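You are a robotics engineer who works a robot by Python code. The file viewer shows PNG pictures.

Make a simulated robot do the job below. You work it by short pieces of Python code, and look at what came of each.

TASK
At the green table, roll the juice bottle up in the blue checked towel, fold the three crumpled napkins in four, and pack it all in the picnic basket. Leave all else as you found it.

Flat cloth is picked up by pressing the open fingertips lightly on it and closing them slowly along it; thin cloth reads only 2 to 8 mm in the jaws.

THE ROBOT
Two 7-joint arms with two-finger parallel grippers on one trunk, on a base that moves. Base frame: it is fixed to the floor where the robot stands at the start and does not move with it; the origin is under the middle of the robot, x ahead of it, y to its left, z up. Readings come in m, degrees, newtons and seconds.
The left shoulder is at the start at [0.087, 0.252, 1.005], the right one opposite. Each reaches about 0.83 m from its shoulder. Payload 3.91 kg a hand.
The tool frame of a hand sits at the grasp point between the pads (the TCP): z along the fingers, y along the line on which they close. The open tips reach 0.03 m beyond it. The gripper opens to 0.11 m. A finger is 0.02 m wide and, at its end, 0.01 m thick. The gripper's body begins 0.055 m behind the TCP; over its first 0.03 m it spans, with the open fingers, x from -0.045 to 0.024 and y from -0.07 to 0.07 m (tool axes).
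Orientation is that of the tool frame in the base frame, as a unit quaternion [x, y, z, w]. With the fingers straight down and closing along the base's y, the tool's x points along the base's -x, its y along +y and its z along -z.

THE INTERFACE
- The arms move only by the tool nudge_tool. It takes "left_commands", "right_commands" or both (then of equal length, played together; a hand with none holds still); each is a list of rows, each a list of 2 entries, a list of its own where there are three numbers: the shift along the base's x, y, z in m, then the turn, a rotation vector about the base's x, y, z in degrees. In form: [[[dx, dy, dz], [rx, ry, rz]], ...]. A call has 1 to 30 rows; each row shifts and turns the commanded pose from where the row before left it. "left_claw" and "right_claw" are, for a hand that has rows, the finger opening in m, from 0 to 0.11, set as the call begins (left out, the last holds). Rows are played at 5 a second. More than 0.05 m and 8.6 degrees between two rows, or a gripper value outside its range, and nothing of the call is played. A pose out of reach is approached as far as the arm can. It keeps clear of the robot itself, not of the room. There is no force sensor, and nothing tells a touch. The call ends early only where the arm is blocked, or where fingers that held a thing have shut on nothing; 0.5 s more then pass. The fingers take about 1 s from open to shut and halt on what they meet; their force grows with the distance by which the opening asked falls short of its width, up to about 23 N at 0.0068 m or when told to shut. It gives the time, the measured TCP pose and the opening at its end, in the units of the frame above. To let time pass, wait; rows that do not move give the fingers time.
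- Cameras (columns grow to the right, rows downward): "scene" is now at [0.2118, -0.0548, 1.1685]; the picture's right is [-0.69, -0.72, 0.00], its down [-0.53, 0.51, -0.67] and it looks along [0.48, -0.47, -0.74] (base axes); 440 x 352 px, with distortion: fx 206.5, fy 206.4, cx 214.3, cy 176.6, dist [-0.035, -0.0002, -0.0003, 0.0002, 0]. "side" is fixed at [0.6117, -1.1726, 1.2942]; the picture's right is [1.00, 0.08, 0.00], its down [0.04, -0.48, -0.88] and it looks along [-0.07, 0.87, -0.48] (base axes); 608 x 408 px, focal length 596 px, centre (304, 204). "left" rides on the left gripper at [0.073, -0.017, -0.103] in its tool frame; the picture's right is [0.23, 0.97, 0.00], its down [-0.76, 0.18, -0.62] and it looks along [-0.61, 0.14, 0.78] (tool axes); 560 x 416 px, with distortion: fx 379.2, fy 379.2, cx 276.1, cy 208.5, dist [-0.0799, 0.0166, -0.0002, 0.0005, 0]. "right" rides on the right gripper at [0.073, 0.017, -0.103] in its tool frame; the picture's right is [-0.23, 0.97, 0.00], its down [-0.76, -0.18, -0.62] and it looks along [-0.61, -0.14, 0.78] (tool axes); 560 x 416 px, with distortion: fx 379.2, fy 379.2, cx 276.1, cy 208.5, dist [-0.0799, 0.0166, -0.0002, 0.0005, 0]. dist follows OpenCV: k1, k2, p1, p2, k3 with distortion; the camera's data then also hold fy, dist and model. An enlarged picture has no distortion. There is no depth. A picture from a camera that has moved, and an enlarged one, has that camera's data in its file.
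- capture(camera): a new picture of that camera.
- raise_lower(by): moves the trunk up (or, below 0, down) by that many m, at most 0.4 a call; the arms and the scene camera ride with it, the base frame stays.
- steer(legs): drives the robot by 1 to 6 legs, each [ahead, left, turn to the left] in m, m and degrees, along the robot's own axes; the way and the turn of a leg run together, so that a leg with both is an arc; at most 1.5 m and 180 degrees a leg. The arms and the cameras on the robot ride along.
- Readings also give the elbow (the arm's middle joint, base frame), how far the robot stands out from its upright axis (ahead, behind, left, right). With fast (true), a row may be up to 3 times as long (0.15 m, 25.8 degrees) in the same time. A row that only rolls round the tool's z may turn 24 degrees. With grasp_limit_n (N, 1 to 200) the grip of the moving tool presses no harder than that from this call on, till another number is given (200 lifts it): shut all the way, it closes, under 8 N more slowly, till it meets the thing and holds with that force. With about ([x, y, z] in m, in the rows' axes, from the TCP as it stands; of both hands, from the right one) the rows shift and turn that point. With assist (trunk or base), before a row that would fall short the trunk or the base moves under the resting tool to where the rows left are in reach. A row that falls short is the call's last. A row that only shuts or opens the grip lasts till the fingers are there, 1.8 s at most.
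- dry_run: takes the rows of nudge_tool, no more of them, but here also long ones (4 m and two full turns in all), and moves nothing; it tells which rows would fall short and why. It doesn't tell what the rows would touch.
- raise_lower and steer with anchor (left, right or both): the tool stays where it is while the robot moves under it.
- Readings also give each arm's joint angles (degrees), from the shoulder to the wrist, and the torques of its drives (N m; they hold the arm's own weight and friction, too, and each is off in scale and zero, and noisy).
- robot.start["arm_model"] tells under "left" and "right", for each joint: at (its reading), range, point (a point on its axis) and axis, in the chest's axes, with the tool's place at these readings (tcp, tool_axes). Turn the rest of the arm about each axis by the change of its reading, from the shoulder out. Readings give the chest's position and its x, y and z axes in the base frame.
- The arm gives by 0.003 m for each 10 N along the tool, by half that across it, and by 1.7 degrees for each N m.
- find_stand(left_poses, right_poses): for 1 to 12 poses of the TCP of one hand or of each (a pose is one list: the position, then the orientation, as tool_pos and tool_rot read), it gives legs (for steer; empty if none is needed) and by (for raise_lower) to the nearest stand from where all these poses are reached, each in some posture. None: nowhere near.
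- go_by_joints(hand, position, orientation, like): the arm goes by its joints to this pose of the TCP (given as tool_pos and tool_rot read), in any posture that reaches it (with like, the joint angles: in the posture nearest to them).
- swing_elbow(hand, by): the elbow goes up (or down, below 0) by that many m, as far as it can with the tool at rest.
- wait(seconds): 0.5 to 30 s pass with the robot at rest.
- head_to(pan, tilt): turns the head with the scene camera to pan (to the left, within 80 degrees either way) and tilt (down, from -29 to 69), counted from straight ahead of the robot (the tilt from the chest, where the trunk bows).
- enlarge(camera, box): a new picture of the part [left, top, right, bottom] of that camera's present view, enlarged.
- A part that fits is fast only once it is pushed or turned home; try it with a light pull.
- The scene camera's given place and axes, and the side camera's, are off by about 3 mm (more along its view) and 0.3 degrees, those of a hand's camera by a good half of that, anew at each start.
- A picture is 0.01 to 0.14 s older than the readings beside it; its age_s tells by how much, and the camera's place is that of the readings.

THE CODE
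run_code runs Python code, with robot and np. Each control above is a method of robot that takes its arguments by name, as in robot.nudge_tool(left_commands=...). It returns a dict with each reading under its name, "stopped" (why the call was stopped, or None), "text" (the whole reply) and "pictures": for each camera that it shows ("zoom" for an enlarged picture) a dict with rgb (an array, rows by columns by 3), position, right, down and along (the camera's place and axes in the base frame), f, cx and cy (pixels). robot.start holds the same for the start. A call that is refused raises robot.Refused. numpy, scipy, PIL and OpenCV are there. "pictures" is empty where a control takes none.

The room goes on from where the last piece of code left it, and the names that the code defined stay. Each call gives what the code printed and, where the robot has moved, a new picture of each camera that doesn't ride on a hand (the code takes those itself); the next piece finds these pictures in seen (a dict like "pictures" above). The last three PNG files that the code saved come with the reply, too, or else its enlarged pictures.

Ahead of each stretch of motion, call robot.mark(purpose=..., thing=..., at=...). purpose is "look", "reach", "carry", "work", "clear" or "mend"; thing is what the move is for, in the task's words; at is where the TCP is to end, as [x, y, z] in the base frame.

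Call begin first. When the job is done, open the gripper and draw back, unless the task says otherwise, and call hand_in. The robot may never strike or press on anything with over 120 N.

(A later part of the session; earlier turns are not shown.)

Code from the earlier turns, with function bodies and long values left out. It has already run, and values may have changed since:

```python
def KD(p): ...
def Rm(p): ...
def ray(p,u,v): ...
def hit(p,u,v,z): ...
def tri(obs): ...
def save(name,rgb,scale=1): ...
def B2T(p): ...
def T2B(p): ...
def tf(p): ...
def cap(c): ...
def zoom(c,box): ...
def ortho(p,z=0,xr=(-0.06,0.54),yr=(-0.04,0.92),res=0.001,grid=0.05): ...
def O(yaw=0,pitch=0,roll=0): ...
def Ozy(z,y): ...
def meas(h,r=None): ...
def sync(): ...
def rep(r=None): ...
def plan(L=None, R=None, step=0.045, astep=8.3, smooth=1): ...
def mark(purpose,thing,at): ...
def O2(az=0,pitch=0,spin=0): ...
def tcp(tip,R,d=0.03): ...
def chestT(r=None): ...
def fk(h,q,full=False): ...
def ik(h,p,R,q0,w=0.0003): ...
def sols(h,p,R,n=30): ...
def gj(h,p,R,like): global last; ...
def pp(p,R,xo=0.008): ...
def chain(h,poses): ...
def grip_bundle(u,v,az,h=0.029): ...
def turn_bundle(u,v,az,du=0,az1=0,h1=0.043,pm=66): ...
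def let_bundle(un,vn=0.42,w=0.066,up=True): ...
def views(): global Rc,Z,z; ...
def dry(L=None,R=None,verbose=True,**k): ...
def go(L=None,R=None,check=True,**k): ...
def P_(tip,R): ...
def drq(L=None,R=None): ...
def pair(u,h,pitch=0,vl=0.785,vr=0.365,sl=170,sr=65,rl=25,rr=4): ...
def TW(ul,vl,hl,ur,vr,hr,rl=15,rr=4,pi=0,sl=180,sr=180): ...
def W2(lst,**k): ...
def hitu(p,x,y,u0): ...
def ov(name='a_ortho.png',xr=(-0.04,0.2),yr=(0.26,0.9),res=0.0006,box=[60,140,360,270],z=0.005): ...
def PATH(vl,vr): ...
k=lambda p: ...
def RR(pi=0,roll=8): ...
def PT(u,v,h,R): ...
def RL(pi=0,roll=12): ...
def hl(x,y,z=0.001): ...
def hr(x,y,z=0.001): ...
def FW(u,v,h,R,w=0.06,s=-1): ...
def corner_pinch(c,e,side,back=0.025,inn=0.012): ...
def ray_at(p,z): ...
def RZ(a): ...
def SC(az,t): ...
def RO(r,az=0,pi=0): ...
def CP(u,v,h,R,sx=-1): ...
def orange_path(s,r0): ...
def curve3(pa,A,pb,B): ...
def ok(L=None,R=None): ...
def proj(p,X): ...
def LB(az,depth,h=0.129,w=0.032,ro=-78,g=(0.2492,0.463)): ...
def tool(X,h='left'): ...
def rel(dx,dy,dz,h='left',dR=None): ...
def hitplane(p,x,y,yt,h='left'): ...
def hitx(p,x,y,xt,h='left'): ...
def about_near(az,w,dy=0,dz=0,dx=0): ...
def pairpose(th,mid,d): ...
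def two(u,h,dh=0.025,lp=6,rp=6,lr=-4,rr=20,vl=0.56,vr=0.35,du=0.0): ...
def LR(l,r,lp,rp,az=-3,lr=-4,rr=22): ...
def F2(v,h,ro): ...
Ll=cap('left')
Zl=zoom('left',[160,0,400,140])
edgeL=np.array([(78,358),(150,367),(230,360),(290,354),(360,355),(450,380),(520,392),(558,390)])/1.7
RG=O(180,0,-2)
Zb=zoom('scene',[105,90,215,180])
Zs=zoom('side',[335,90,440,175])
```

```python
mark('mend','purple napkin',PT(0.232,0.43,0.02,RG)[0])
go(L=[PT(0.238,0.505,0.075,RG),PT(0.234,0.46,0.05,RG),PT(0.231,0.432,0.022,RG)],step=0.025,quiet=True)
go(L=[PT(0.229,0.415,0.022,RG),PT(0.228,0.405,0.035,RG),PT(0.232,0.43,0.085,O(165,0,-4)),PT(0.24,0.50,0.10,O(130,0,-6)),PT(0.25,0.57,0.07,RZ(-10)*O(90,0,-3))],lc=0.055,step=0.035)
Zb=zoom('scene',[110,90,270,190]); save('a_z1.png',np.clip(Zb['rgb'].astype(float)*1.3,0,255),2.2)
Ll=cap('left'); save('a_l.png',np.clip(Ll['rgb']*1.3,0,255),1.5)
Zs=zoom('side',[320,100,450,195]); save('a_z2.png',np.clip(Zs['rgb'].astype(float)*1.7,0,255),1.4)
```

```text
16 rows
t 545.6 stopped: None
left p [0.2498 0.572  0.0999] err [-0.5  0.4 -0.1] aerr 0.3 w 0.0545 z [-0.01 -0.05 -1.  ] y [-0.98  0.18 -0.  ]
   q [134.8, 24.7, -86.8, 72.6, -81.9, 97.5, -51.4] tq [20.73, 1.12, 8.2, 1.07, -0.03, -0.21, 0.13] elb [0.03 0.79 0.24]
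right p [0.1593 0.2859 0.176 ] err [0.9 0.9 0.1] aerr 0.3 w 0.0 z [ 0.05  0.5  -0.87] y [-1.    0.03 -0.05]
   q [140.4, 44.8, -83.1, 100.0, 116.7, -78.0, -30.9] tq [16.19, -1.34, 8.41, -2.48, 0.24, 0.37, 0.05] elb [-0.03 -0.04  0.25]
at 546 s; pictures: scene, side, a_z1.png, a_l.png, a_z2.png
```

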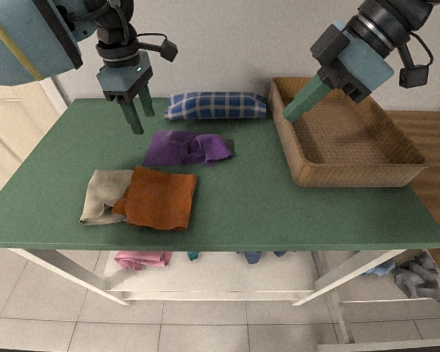

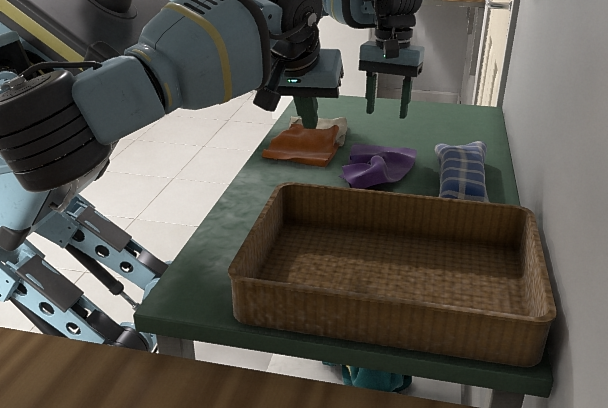

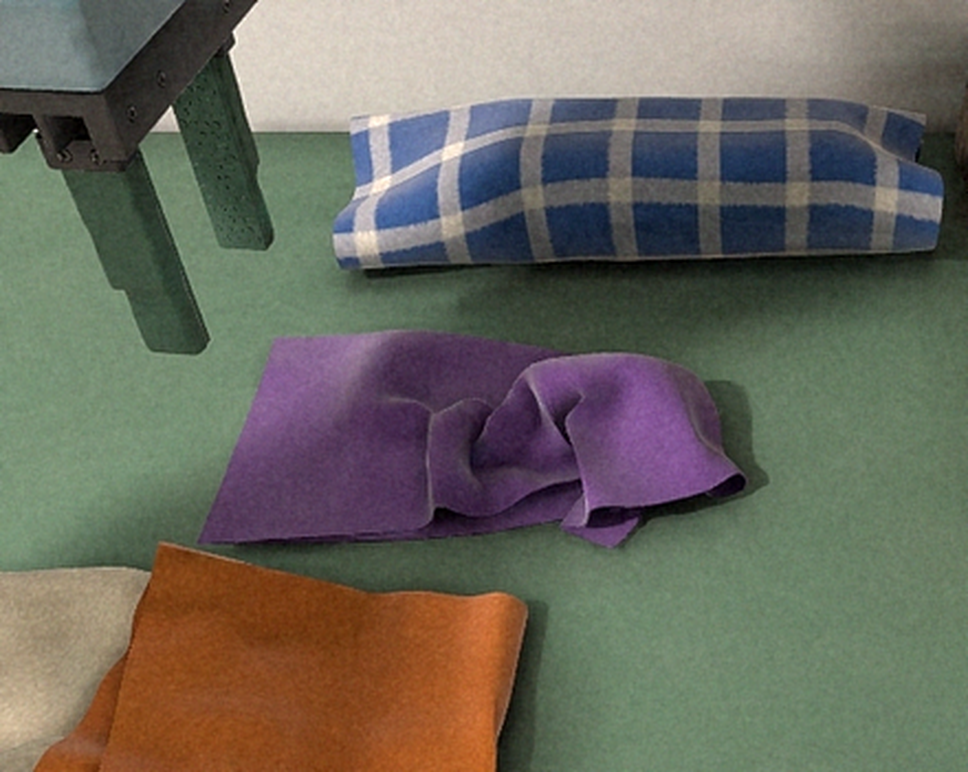

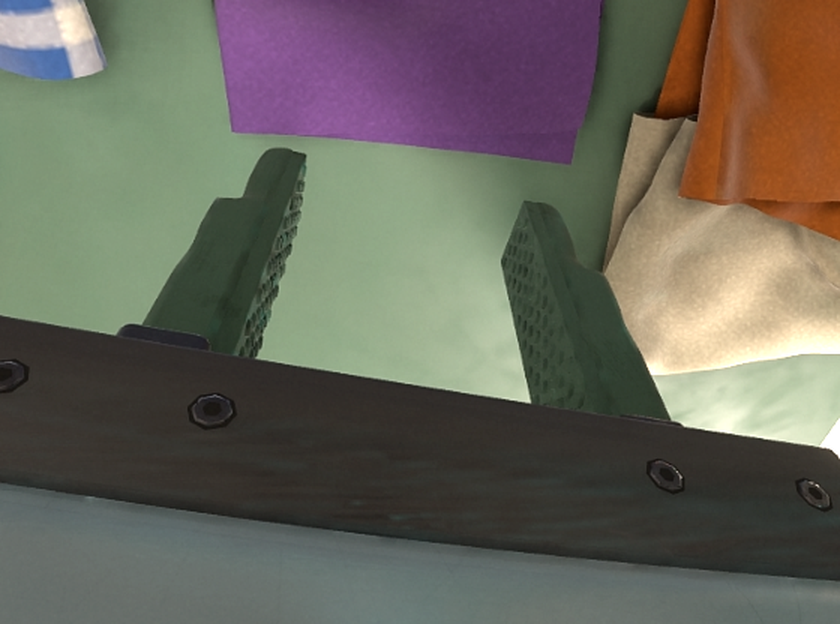

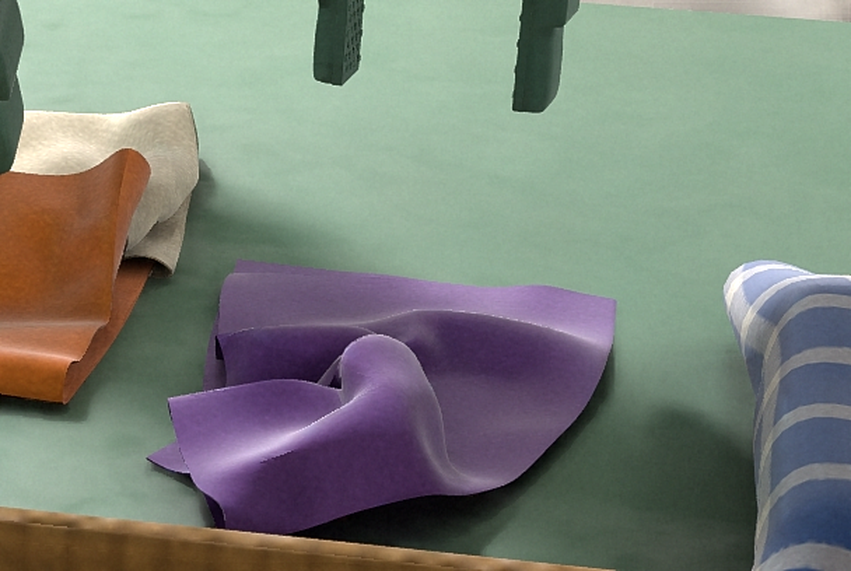

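```python
for nm,x,y,z in [('M',232,131,0.003),('C',572,164,0.001),('B',574,135,0.003),('near',598,40,0.003),('far',216,10,0.005)]: print(nm,hit(Ll,x/1.5,y/1.5,z).round(4))
Zl=zoom('left',[140,30,410,130]); save('a_l.png',np.clip((Zl['rgb'].astype(float)-40)*1.8,0,255),1.8)
```

```text
M [0.3147 0.572  0.003 ]
C [0.1876 0.5794 0.001 ]
B [0.1897 0.5676 0.003 ]
near [0.1882 0.5346 0.003 ]
far [0.3146 0.5313 0.005 ]
at 546 s; pictures: a_l.png
```

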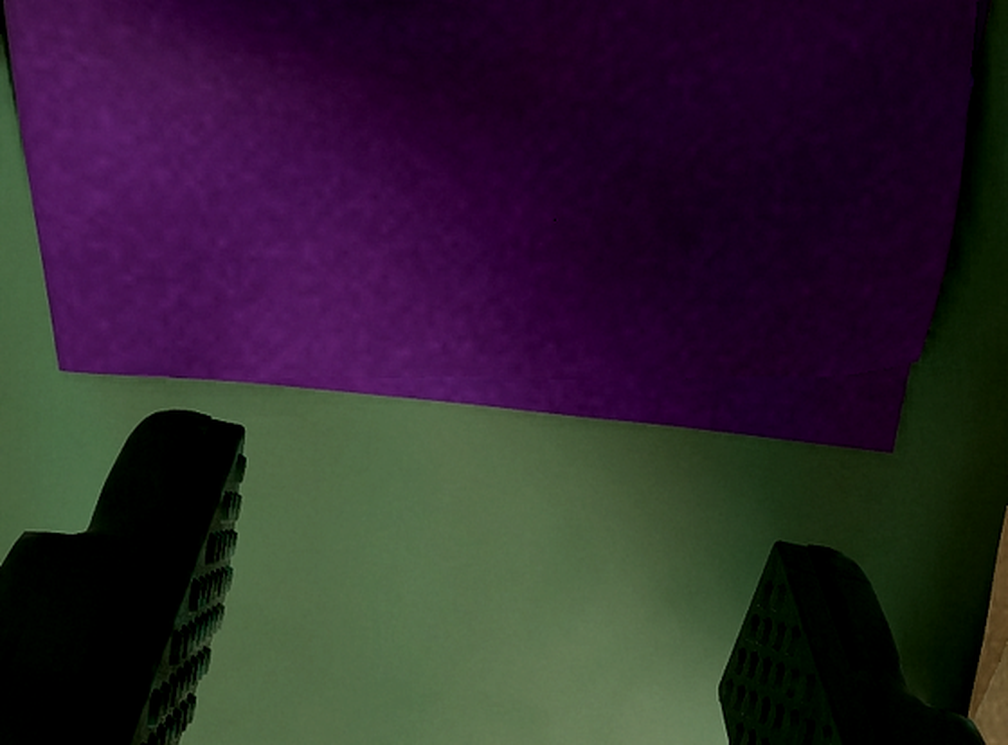

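```python
RP=RZ(-2)*O(90,0,0)
mark('reach','purple napkin',PT(0.25,0.547,0.0,RP)[0])
go(L=[PT(0.25,0.549,0.02,RP),PT(0.25,0.547,-0.0012,RP)],lc=0.052,step=[0.028,0.012],quiet=True)
go(L=[None],lc=0.0,grasp_limit_n=7.5)
Ll=cap('left'); save('a_l0.png',np.clip(Ll['rgb']*1.3,0,255)[:300,80:480],2)
go(L=[None,None],lc=0.0,grasp_limit_n=30,quiet=True)
mark('work','purple napkin',PT(0.25,0.54,0.05,RP)[0])
go(L=[PT(0.25,0.546,0.014,RP),PT(0.25,0.538,0.05,RP)],step=0.018)
Zb=zoom('scene',[110,80,250,190]); save('a_z1.png',np.clip(Zb['rgb'].astype(float)*1.4,0,255),2)
Zs=zoom('side',[320,100,450,195]); save('a_z2.png',np.clip(Zs['rgb'].astype(float)*1.7,0,255),1.4)
```

```text
1 rows
t 550.5 stopped: None
left p [0.2487 0.5468 0.032 ] err [-1.3 -0.2  3.2] aerr 0.3 w 0.009 z [ 0.  0. -1.] y [-1.    0.03 -0.  ]
   q [129.6, 21.7, -90.1, 74.0, -87.0, 92.4, -39.7] tq [17.62, 1.09, 6.45, 1.33, -0.21, -0.38, 0.05] elb [0.04 0.77 0.21]
right p [0.1587 0.286  0.1762] err [0.3 1.  0.3] aerr 0.3 w 0.0 z [ 0.05  0.5  -0.87] y [-1.    0.03 -0.05]
   q [140.4, 44.8, -83.1, 99.9, 116.7, -78.0, -30.9] tq [15.95, -1.24, 8.16, -2.22, 0.24, 0.39, 0.03] elb [-0.03 -0.04  0.25]
4 rows
t 552.6 stopped: None
left p [0.2493 0.5385 0.0803] err [-0.7  0.5  0.3] aerr 0.2 w 0.003 z [-0. -0. -1.] y [-1.    0.03  0.  ]
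   q [133.5, 19.6, -87.9, 71.1, -84.3, 97.0, -40.0] tq [20.78, 0.36, 7.09, 0.49, -0.14, -0.11, 0.07] elb [0.04 0.76 0.23]
right p [0.1591 0.2861 0.1761] err [0.7 1.1 0.2] aerr 0.3 w 0.0 z [ 0.05  0.5  -0.87] y [-1.    0.03 -0.05]
   q [140.4, 44.8, -83.1, 99.9, 116.7, -78.0, -30.9] tq [15.6, -1.43, 8.38, -2.43, 0.25, 0.42, 0.03] elb [-0.03 -0.04  0.25]
at 553 s; pictures: scene, side, a_l0.png, a_z1.png, a_z2.png
```

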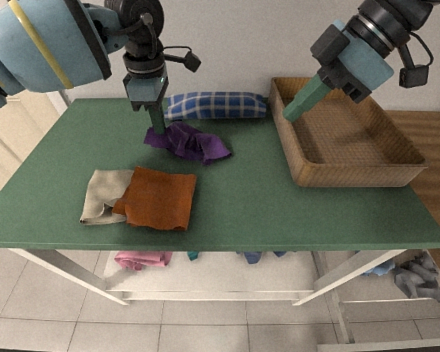

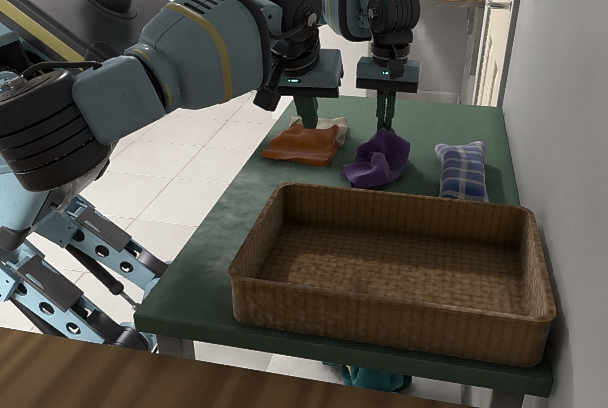

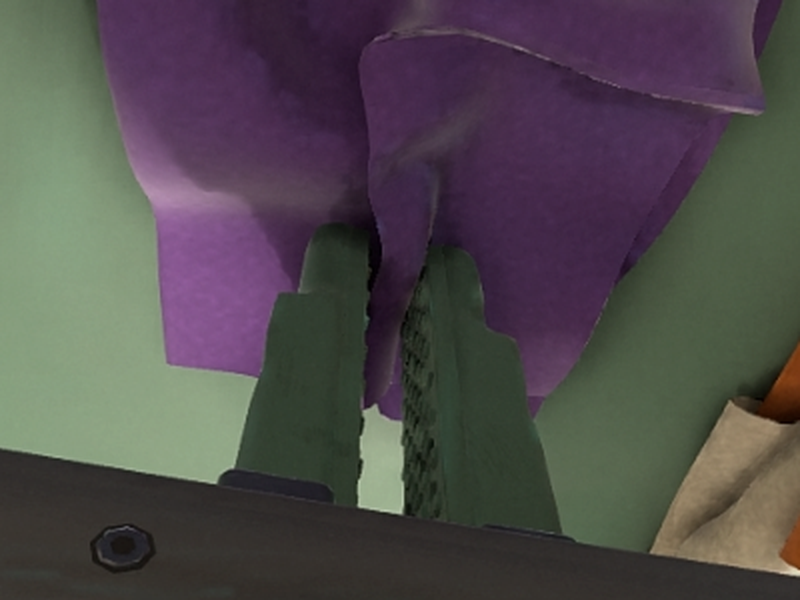

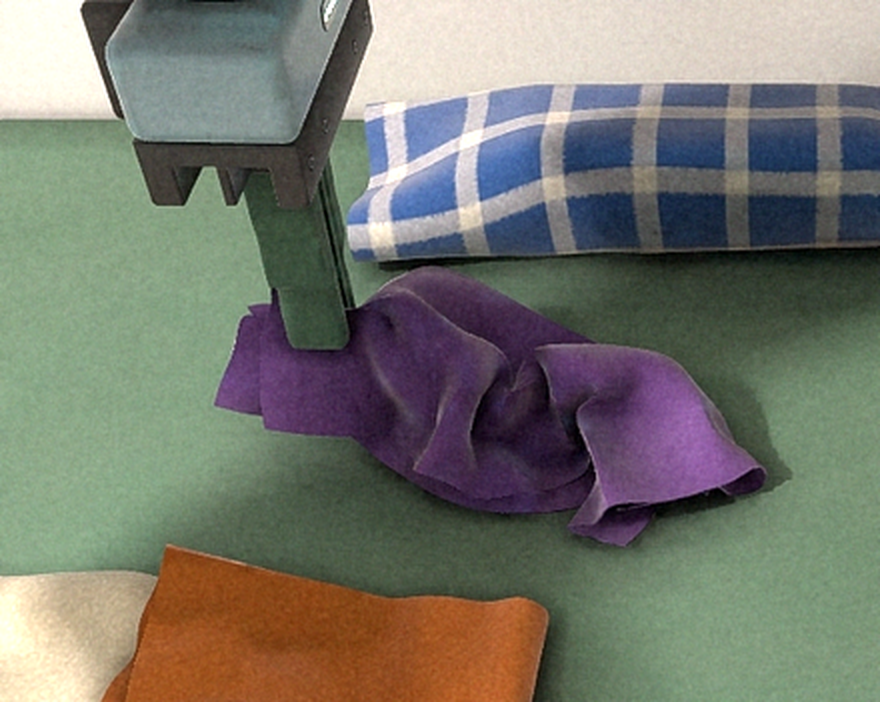

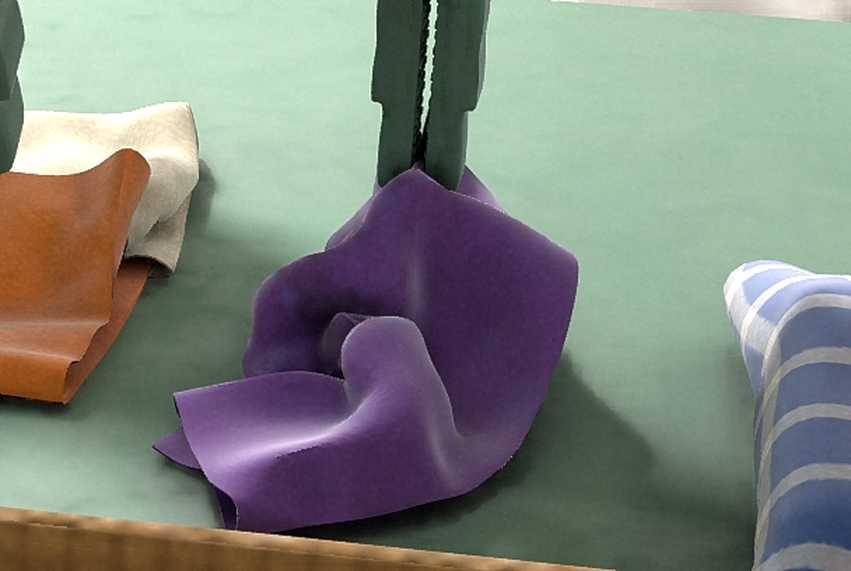

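```python
for v,pi,ro in [(0.64,10,25),(0.66,12,30),(0.62,14,20),(0.66,8,20),(0.60,12,12)]:
    print(v,pi,ro,ok(L=[PT(0.245,0.55,0.15,O(90,5,5)),PT(0.245,v,0.26,O(90,pi,ro))]))
```

```text
0.64 10 25 True
0.66 12 30 True
0.62 14 20 True
0.66 8 20 True
0.6 12 12 True
at 553 s; pictures: scene, side
```

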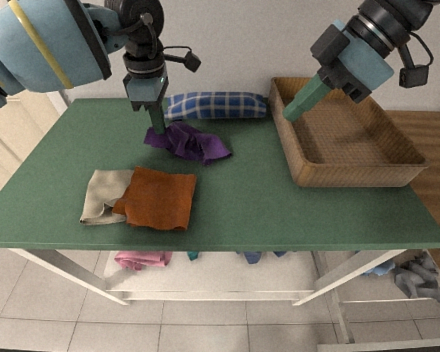

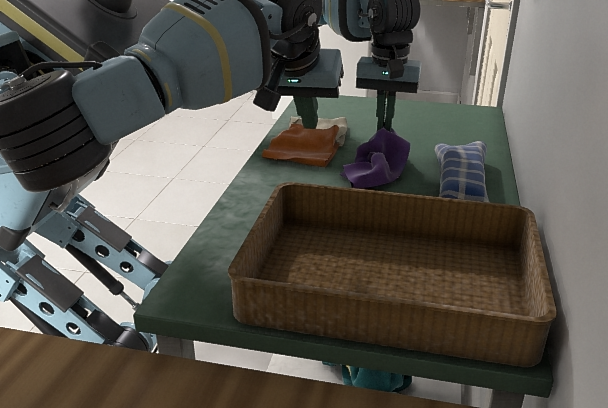

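```python
Lw=[PT(0.248,0.545,0.11,O(90,2,3)),PT(0.246,0.58,0.19,O(90,5,12)),PT(0.245,0.65,0.255,O(90,6,20))]
mark('work','purple napkin',Lw[-1][0])
go(L=Lw,step=0.028)
Zb=zoom('scene',[20,0,230,180]); save('a_z1.png',np.clip(Zb['rgb'].astype(float)*1.4,0,255),2.2)
Zs=zoom('side',[320,0,460,170]); save('a_z2.png',np.clip(Zs['rgb'].astype(float)*1.8,0,255),1.6)
```

```text
11 rows
t 555.4 stopped: None
left p [0.2413 0.6404 0.2832] err [-0.6  0.6  0.2] aerr 0.4 w 0.003 z [ 0.1   0.35 -0.93] y [-0.99  0.03 -0.1 ]
   q [157.9, 18.8, -97.5, 60.5, -85.3, 116.0, -55.2] tq [19.22, 0.2, 5.94, -1.19, -0.57, -0.13, 0.22] elb [-0.01  0.76  0.36]
right p [0.1591 0.286  0.1759] err [ 0.7  1.  -0. ] aerr 0.3 w 0.0 z [ 0.05  0.5  -0.87] y [-1.    0.03 -0.05]
   q [140.4, 44.8, -83.1, 99.9, 116.7, -78.0, -30.9] tq [15.75, -1.37, 8.35, -2.35, 0.24, 0.33, 0.05] elb [-0.03 -0.04  0.25]
at 556 s; pictures: scene, side, a_z1.png, a_z2.png
```

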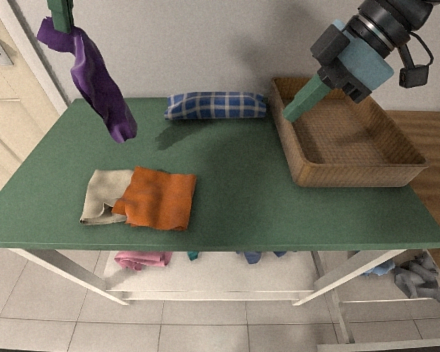

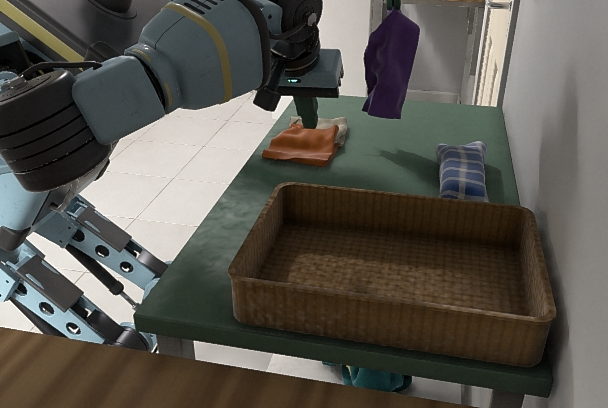

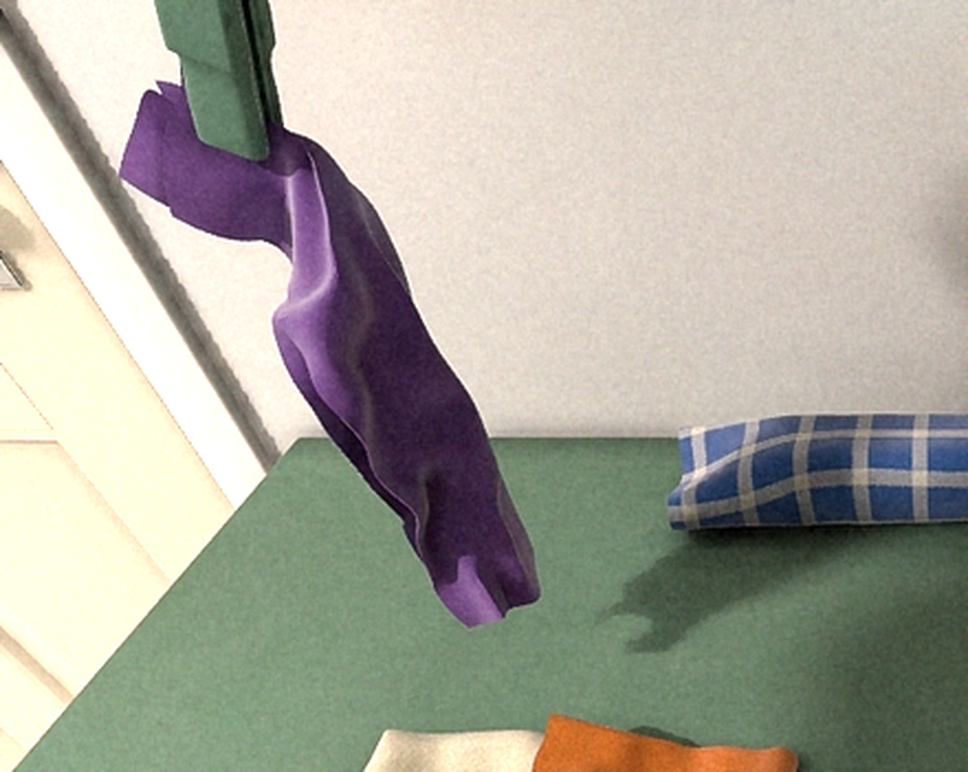

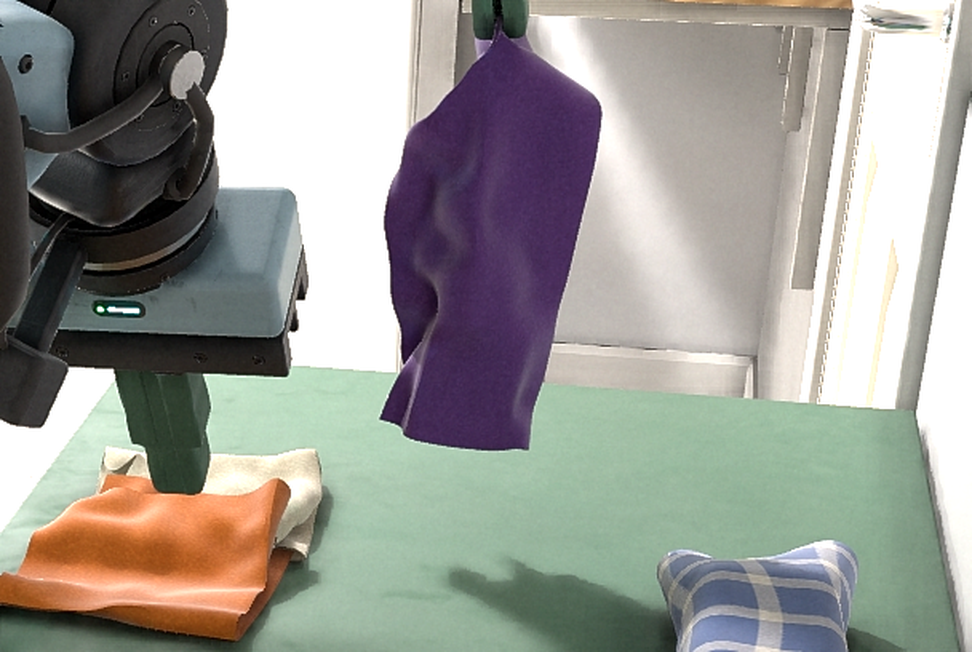

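```python
Zc=zoom('scene',[85,85,155,155]); save('a_z1.png',np.clip(Zc['rgb'].astype(float)*1.7,0,255),2.2)
Zd=zoom('side',[350,60,425,130]); save('a_z2.png',np.clip(Zd['rgb'].astype(float)*2.2,0,255),1.7)
print(tri([(Zb,538/2.2,598/2.2),(Zs,529/1.6,449/1.6)]),tri([(Zb,470/2.2,627/2.2),(Zs,381/1.6,418/1.6)]),tri([(Zb,503/2.2,615/2.2),(Zs,405/1.6,437/1.6)]))
Rr=cap('right'); save('a_r.png',np.clip(Rr['rgb']*1.4,0,255),1.4)
```

```text
(array([0.268 , 0.6301, 0.0358]), array([0.0178, 0.0178])) (array([0.1961, 0.6343, 0.0582]), array([0.0038, 0.0038])) (array([0.2108, 0.6226, 0.0533]), array([0.0034, 0.0034]))
at 559 s; pictures: a_z1.png, a_z2.png, a_r.png
```

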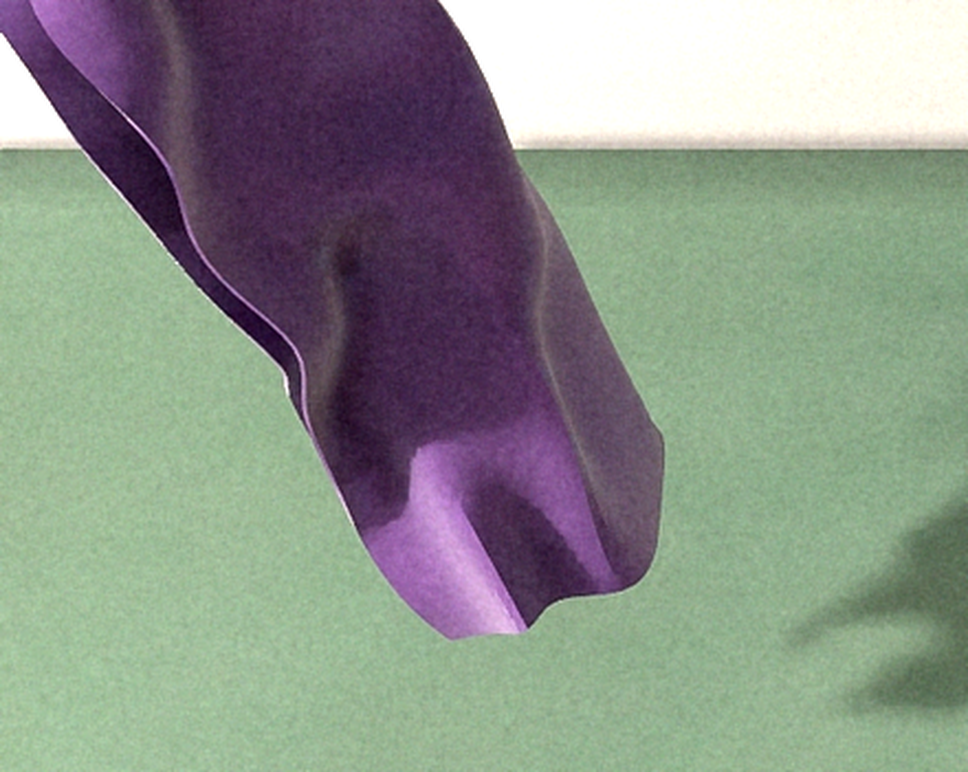

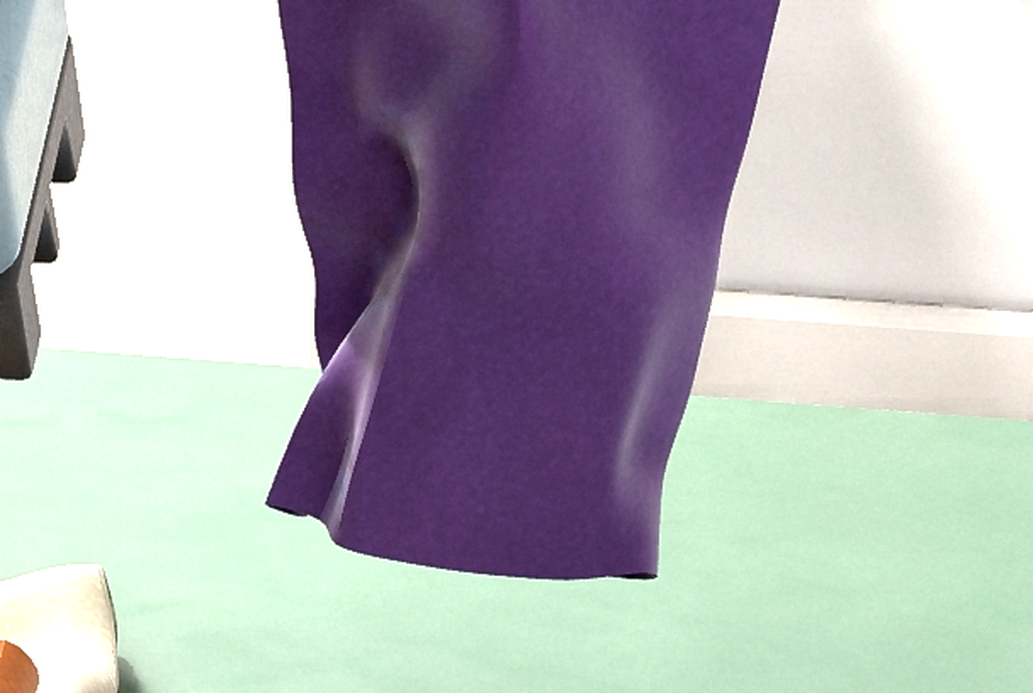

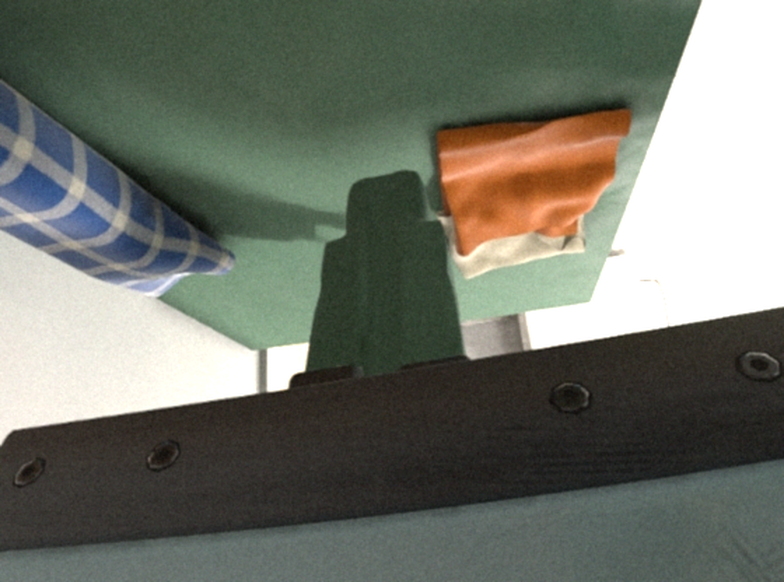

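```python
Lw=[PT(0.25,0.66,0.228,O(90,5,20)),PT(0.252,0.635,0.207,O(90,4,19)),PT(0.253,0.59,0.178,O(90,3,16)),PT(0.253,0.53,0.14,O(90,2,12)),PT(0.253,0.47,0.112,O(90,0,6)),PT(0.253,0.43,0.10,O(90,0,2))]
print(ok(L=Lw))
mark('work','purple napkin',Lw[-1][0])
go(L=Lw,step=[0.016,0.014,0.02,0.025,0.025,0.022])
Zb=zoom('scene',[120,70,270,190]); save('a_z1.png',np.clip(Zb['rgb'].astype(float)*1.4,0,255),2.2)
Zs=zoom('side',[320,70,460,195]); save('a_z2.png',np.clip(Zs['rgb'].astype(float)*1.8,0,255),1.4)
Ll=cap('left'); save('a_l.png',np.clip(Ll['rgb']*1.3,0,255),1.4)
```

```text
True
16 rows
t 562.7 stopped: None
left p [0.2517 0.4291 0.1305] err [-1.3  0.1  0.5] aerr 0.2 w 0.003 z [-0.    0.04 -1.  ] y [-1. -0.  0.]
   q [140.7, -1.1, -92.1, 49.4, -78.1, 99.8, -39.1] tq [20.64, 2.36, 6.18, -0.07, -0.18, -0.23, 0.06] elb [0.04 0.64 0.27]
right p [0.159 0.286 0.176] err [0.6 0.9 0.1] aerr 0.3 w 0.0 z [ 0.05  0.5  -0.87] y [-1.    0.03 -0.05]
   q [140.4, 44.8, -83.1, 99.9, 116.7, -78.0, -30.9] tq [15.5, -1.06, 8.43, -2.09, 0.25, 0.46, 0.01] elb [-0.03 -0.04  0.25]
at 563 s; pictures: scene, side, a_z1.png, a_z2.png, a_l.png
```

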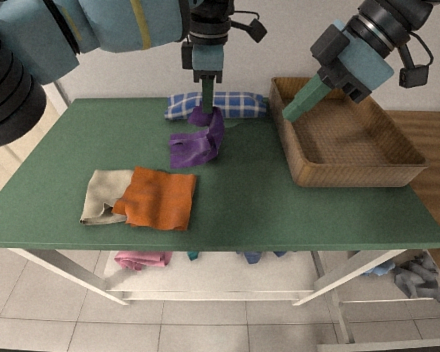

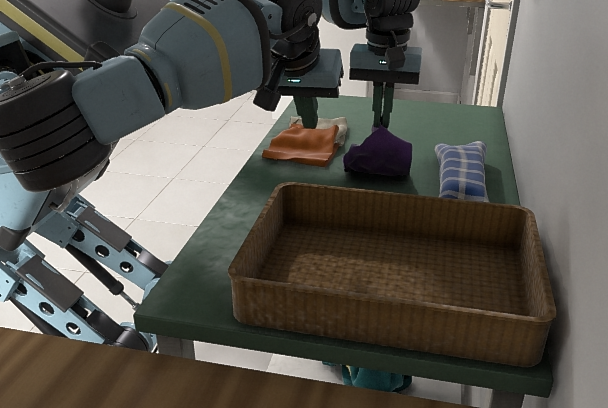

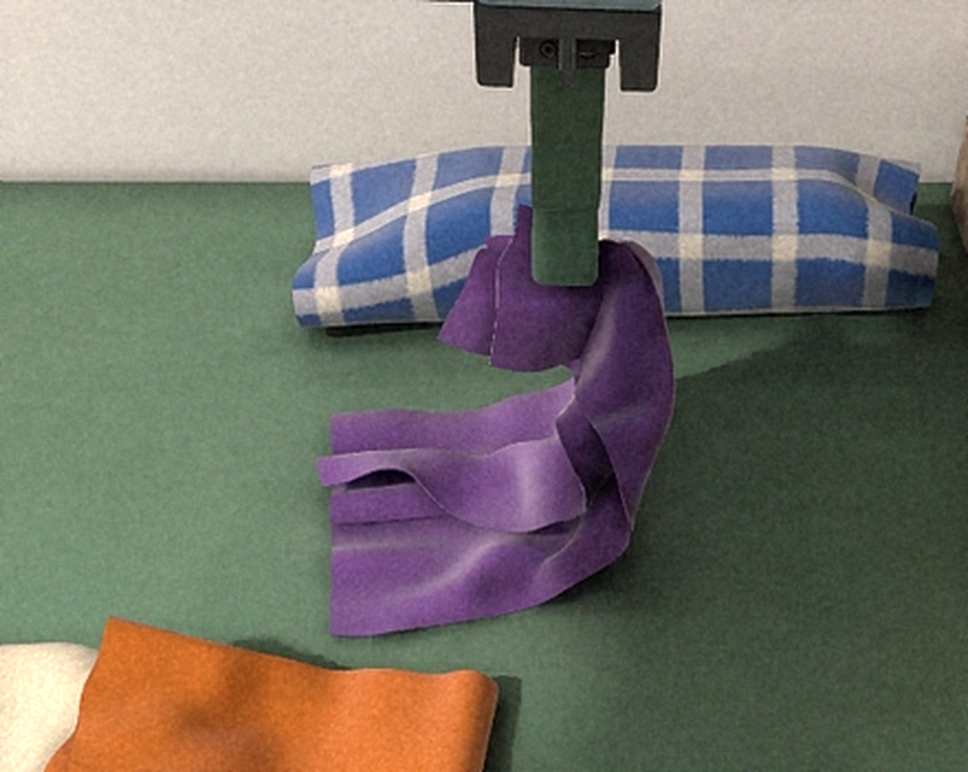

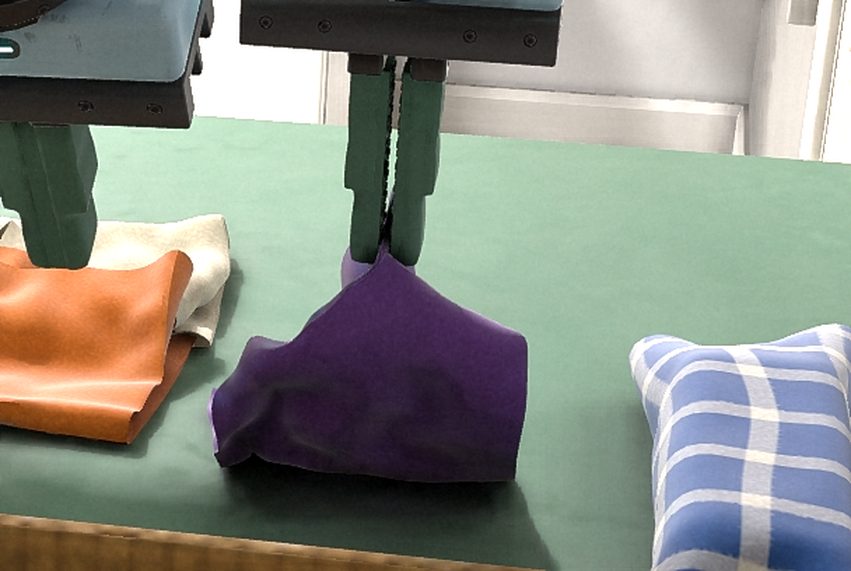

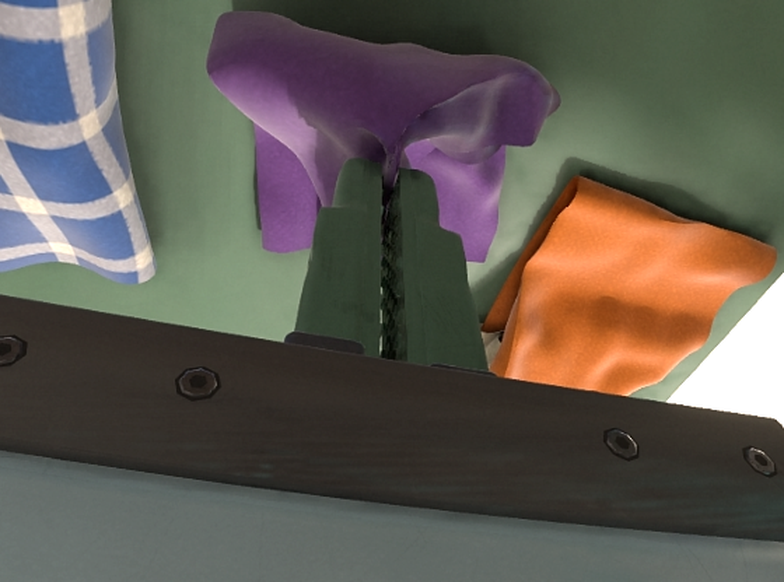

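```python
Zc=zoom('scene',[162,122,230,176]); save('a_z1.png',np.clip(Zc['rgb'].astype(float)*1.7,0,255),2.3)
for nm,x,y,z in [('far',331,414,0.008),('leaf',318,460,0.015),('leaf',320,485,0.012),('under',333,523,0.004),('near',331,634,0.002),('near mid',520,605,0.003),('near apex',625,555,0.01),('leaf edge',500,528,0.008)]: print(nm,hit(Zb,x/2.2,y/2.2,z).round(4))
Rr=cap('right'); Zr=zoom('right',[100,60,400,260]); save('a_r.png',np.clip(Zr['rgb']*1.6,0,255),1.5)
```

```text
far [0.2892 0.5377 0.008 ]
leaf [0.2524 0.5364 0.015 ]
leaf [0.2414 0.5346 0.012 ]
under [0.229  0.5292 0.004 ]
near [0.174  0.5226 0.002 ]
near mid [0.1873 0.4564 0.003 ]
near apex [0.2058 0.4186 0.01  ]
leaf edge [0.2221 0.4652 0.008 ]
at 563 s; pictures: a_z1.png, a_r.png
```

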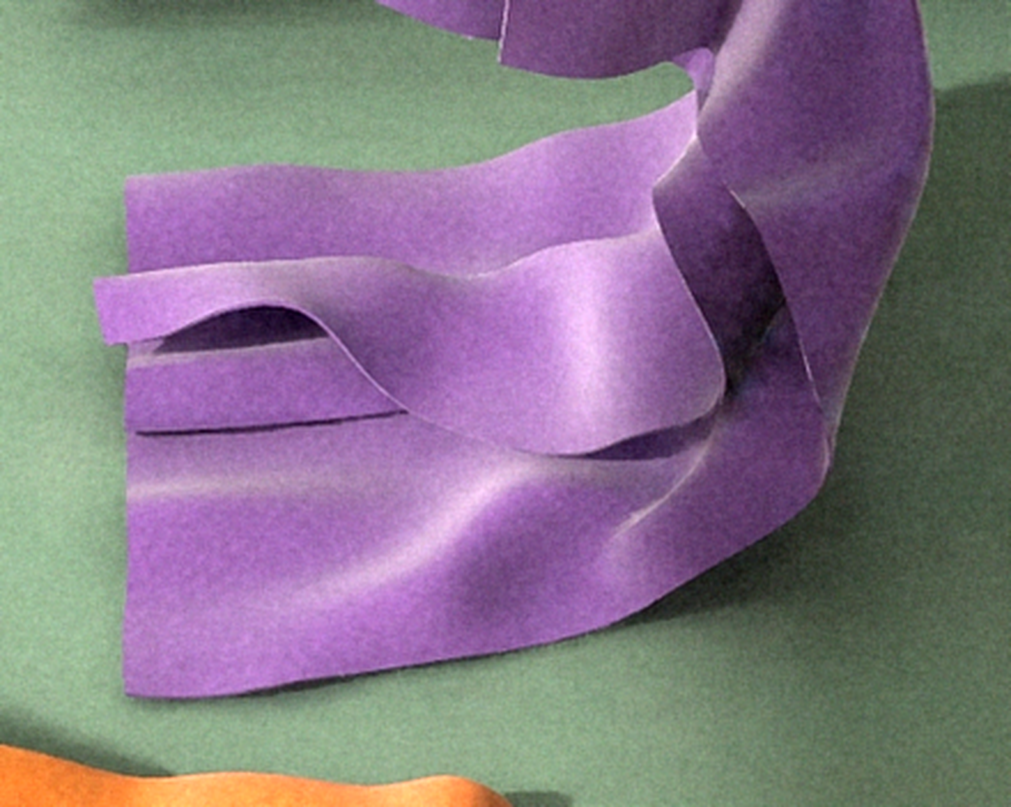

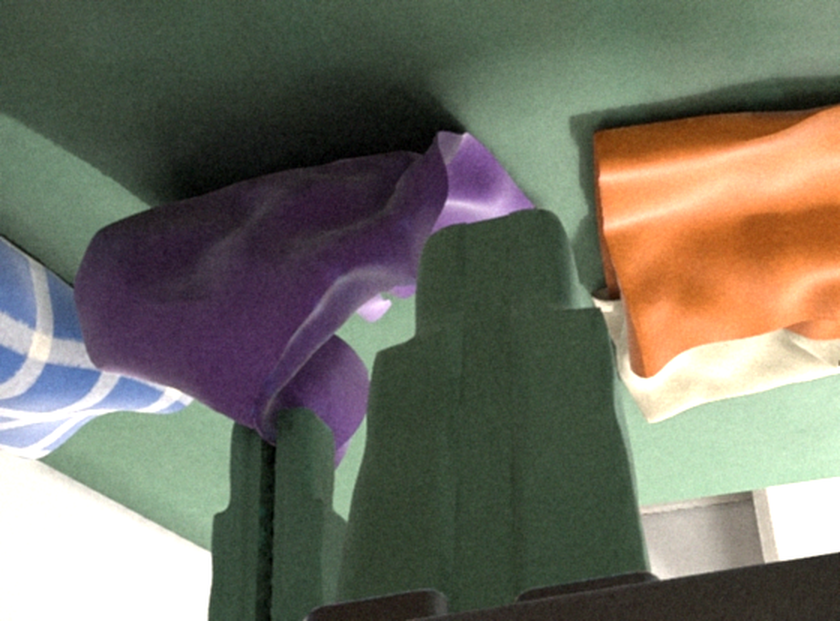

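```python
def okseq(L=None,R=None,step=0.12,astep=22):
    rows,P=plan(L,R,step=step,astep=astep)
    n=len(next(iter(rows.values())))
    r=robot.dry_run(**{h+'_commands':rows[h] for h in rows}); return n,('every row is in reach' in r['text']) or r['text'][:160]
for name,mid,sp in [('270',180,270),('255',180,255),('240',170,240),('-65',10,-65),('-50',20,-50)]:
    L=[PT(0.25,0.52,0.23,O(90,6,0)),PT(0.25,0.52,0.24,O(mid,8,-8)),PT(0.25,0.50,0.235,O(sp,6,-15)),PT(0.25,0.68,0.10,O(sp,0,-10)),PT(0.25,0.52,0.01,O(sp,0,-3))]
    print(name,okseq(L))
```

```text
270 (16, True)
255 (15, True)
240 (14, True)
-65 (14, 'left hand would fall short: row 10, 11, 12, 13, 14 (row 10: joint 7 at its end (1 is at the shoulder); short by 0.005 m and 20.0 degrees; another posture of the')
-50 (14, 'left hand would fall short: row 10, 11, 12, 13, 14 (row 10: joint 7 at its end (1 is at the shoulder); short by 0.002 m and 5.0 degrees; another posture of the ')
at 563 s; pictures: scene, side
```

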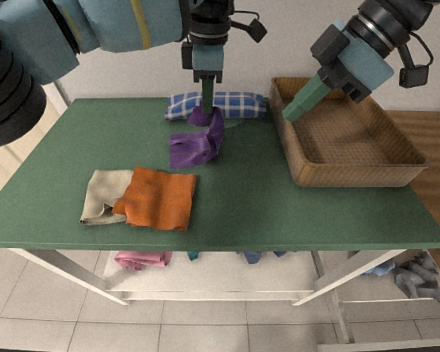

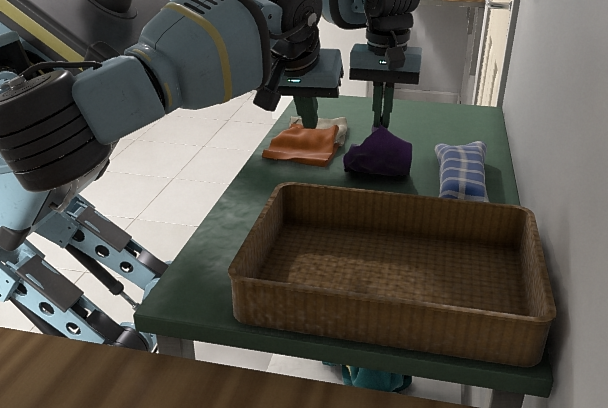

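```python
L1=[PT(0.252,0.455,0.165,O(95,3,2)),PT(0.25,0.47,0.235,O(115,6,0)),PT(0.25,0.46,0.245,O(190,8,-10)),PT(0.25,0.435,0.24,O(268,6,-20))]
L2=[PT(0.25,0.432,0.224,O(268,5,-20)),PT(0.25,0.452,0.205,O(268,4,-20)),PT(0.25,0.495,0.175,O(268,3,-20)),PT(0.25,0.55,0.135,O(268,2,-20)),PT(0.25,0.595,0.10,O(268,0,-20))]
print(okseq(L1+L2+[PT(0.25,0.515,0.01,O(268,0,-3))]))
mark('mend','purple napkin',L2[-1][0])
go(L=L1,step=0.03)
Zb=zoom('scene',[130,10,270,180]); save('a_z1.png',np.clip(Zb['rgb'].astype(float)*1.5,0,255),2.2)
Zs=zoom('side',[320,10,460,195]); save('a_z2.png',np.clip(Zs['rgb'].astype(float)*2,0,255),1.6)
```

```text
(17, True)
26 rows
t 568.4 stopped: None
left p [0.2452 0.4458 0.2686] err [-1.7  0.6  0.6] aerr 0.2 w 0.003 z [ 0.11 -0.34 -0.93] y [0.99 0.   0.11]
   q [155.5, 10.5, -95.7, 55.8, -56.2, 87.2, 137.4] tq [19.8, 1.77, 6.1, -1.66, -0.14, -0.43, 0.07] elb [0.01 0.71 0.35]
right p [0.159  0.2861 0.176 ] err [0.6 1.  0.1] aerr 0.3 w 0.0 z [ 0.05  0.5  -0.87] y [-1.    0.03 -0.05]
   q [140.4, 44.8, -83.0, 99.9, 116.8, -78.1, -30.9] tq [15.68, -1.24, 8.36, -2.28, 0.24, 0.41, 0.05] elb [-0.03 -0.04  0.25]
at 569 s; pictures: scene, side, a_z1.png, a_z2.png
```

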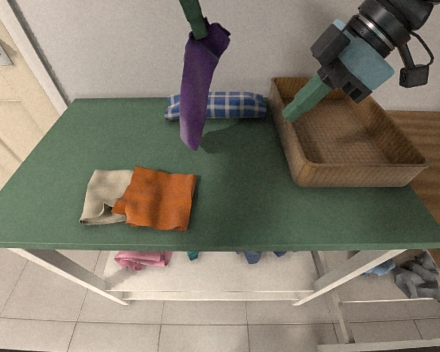

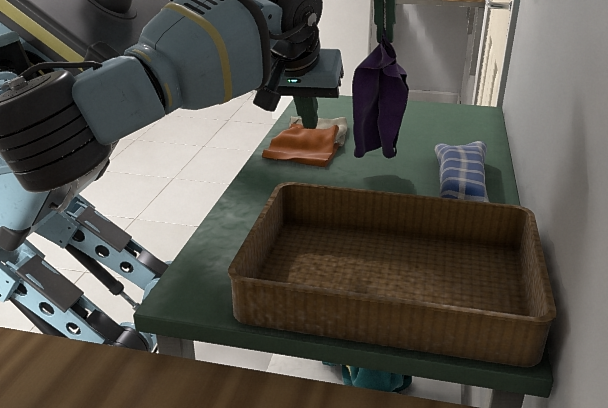

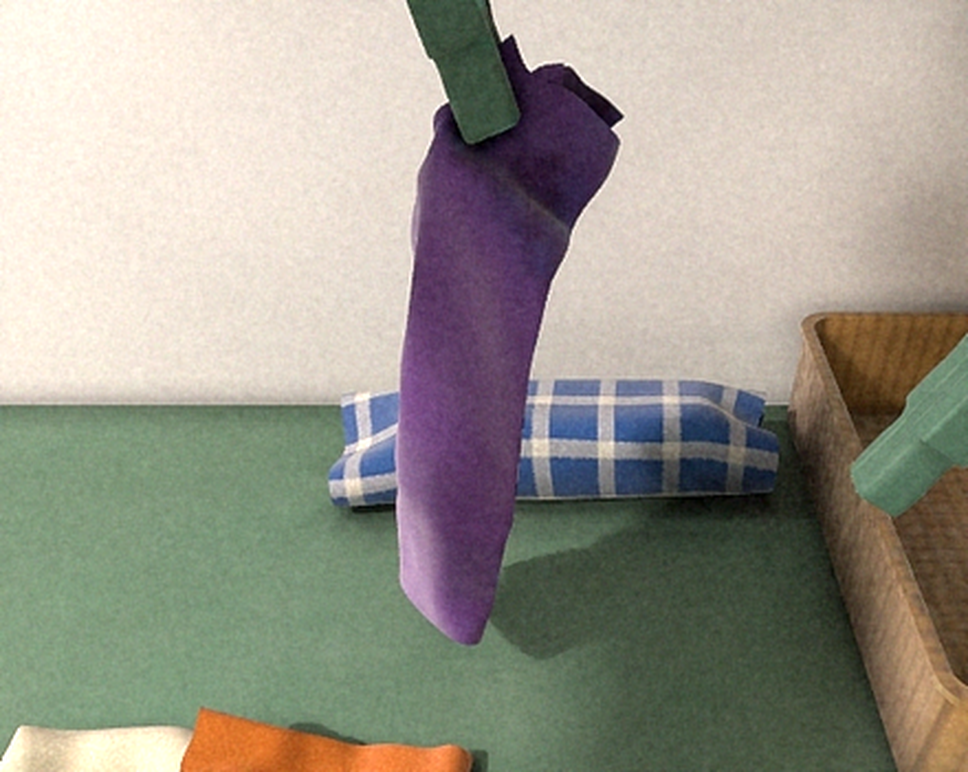

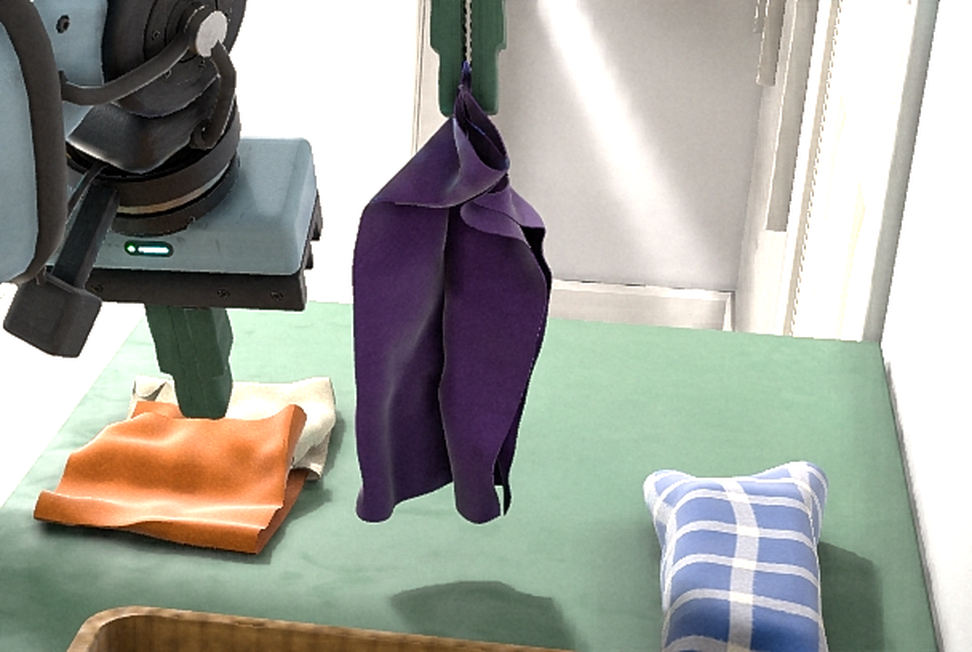

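```python
L2=[PT(0.25,0.43,0.218,O(268,5,-20)),PT(0.25,0.45,0.198,O(268,4,-20)),PT(0.25,0.495,0.168,O(268,3,-20)),PT(0.25,0.55,0.13,O(268,2,-20)),PT(0.25,0.60,0.095,O(268,0,-20))]
go(L=L2,step=[0.014,0.014,0.02,0.025,0.025])
Zb=zoom('scene',[110,70,250,190]); save('a_z1.png',np.clip(Zb['rgb'].astype(float)*1.4,0,255),2.2)
Zs=zoom('side',[335,80,450,185]); save('a_z2.png',np.clip(Zs['rgb'].astype(float)*1.8,0,255),1.7)
```

```text
14 rows
t 573.5 stopped: None
left p [0.2482 0.6108 0.1226] err [-1.8  0.6 -0.6] aerr 0.5 w 0.003 z [ 0.01 -0.35 -0.94] y [ 1.   -0.03  0.02]
   q [144.3, 35.8, -100.9, 75.8, -59.7, 81.0, 126.6] tq [19.99, -1.22, 7.74, -0.76, 0.01, -0.28, 0.19] elb [-0.01  0.85  0.27]
right p [0.1591 0.2859 0.176 ] err [0.7 0.9 0.1] aerr 0.3 w 0.0 z [ 0.05  0.5  -0.87] y [-1.    0.03 -0.05]
   q [140.4, 44.8, -83.1, 100.0, 116.7, -78.0, -30.9] tq [16.16, -1.66, 8.28, -2.4, 0.25, 0.37, 0.06] elb [-0.03 -0.04  0.25]
at 574 s; pictures: scene, side, a_z1.png, a_z2.png
```

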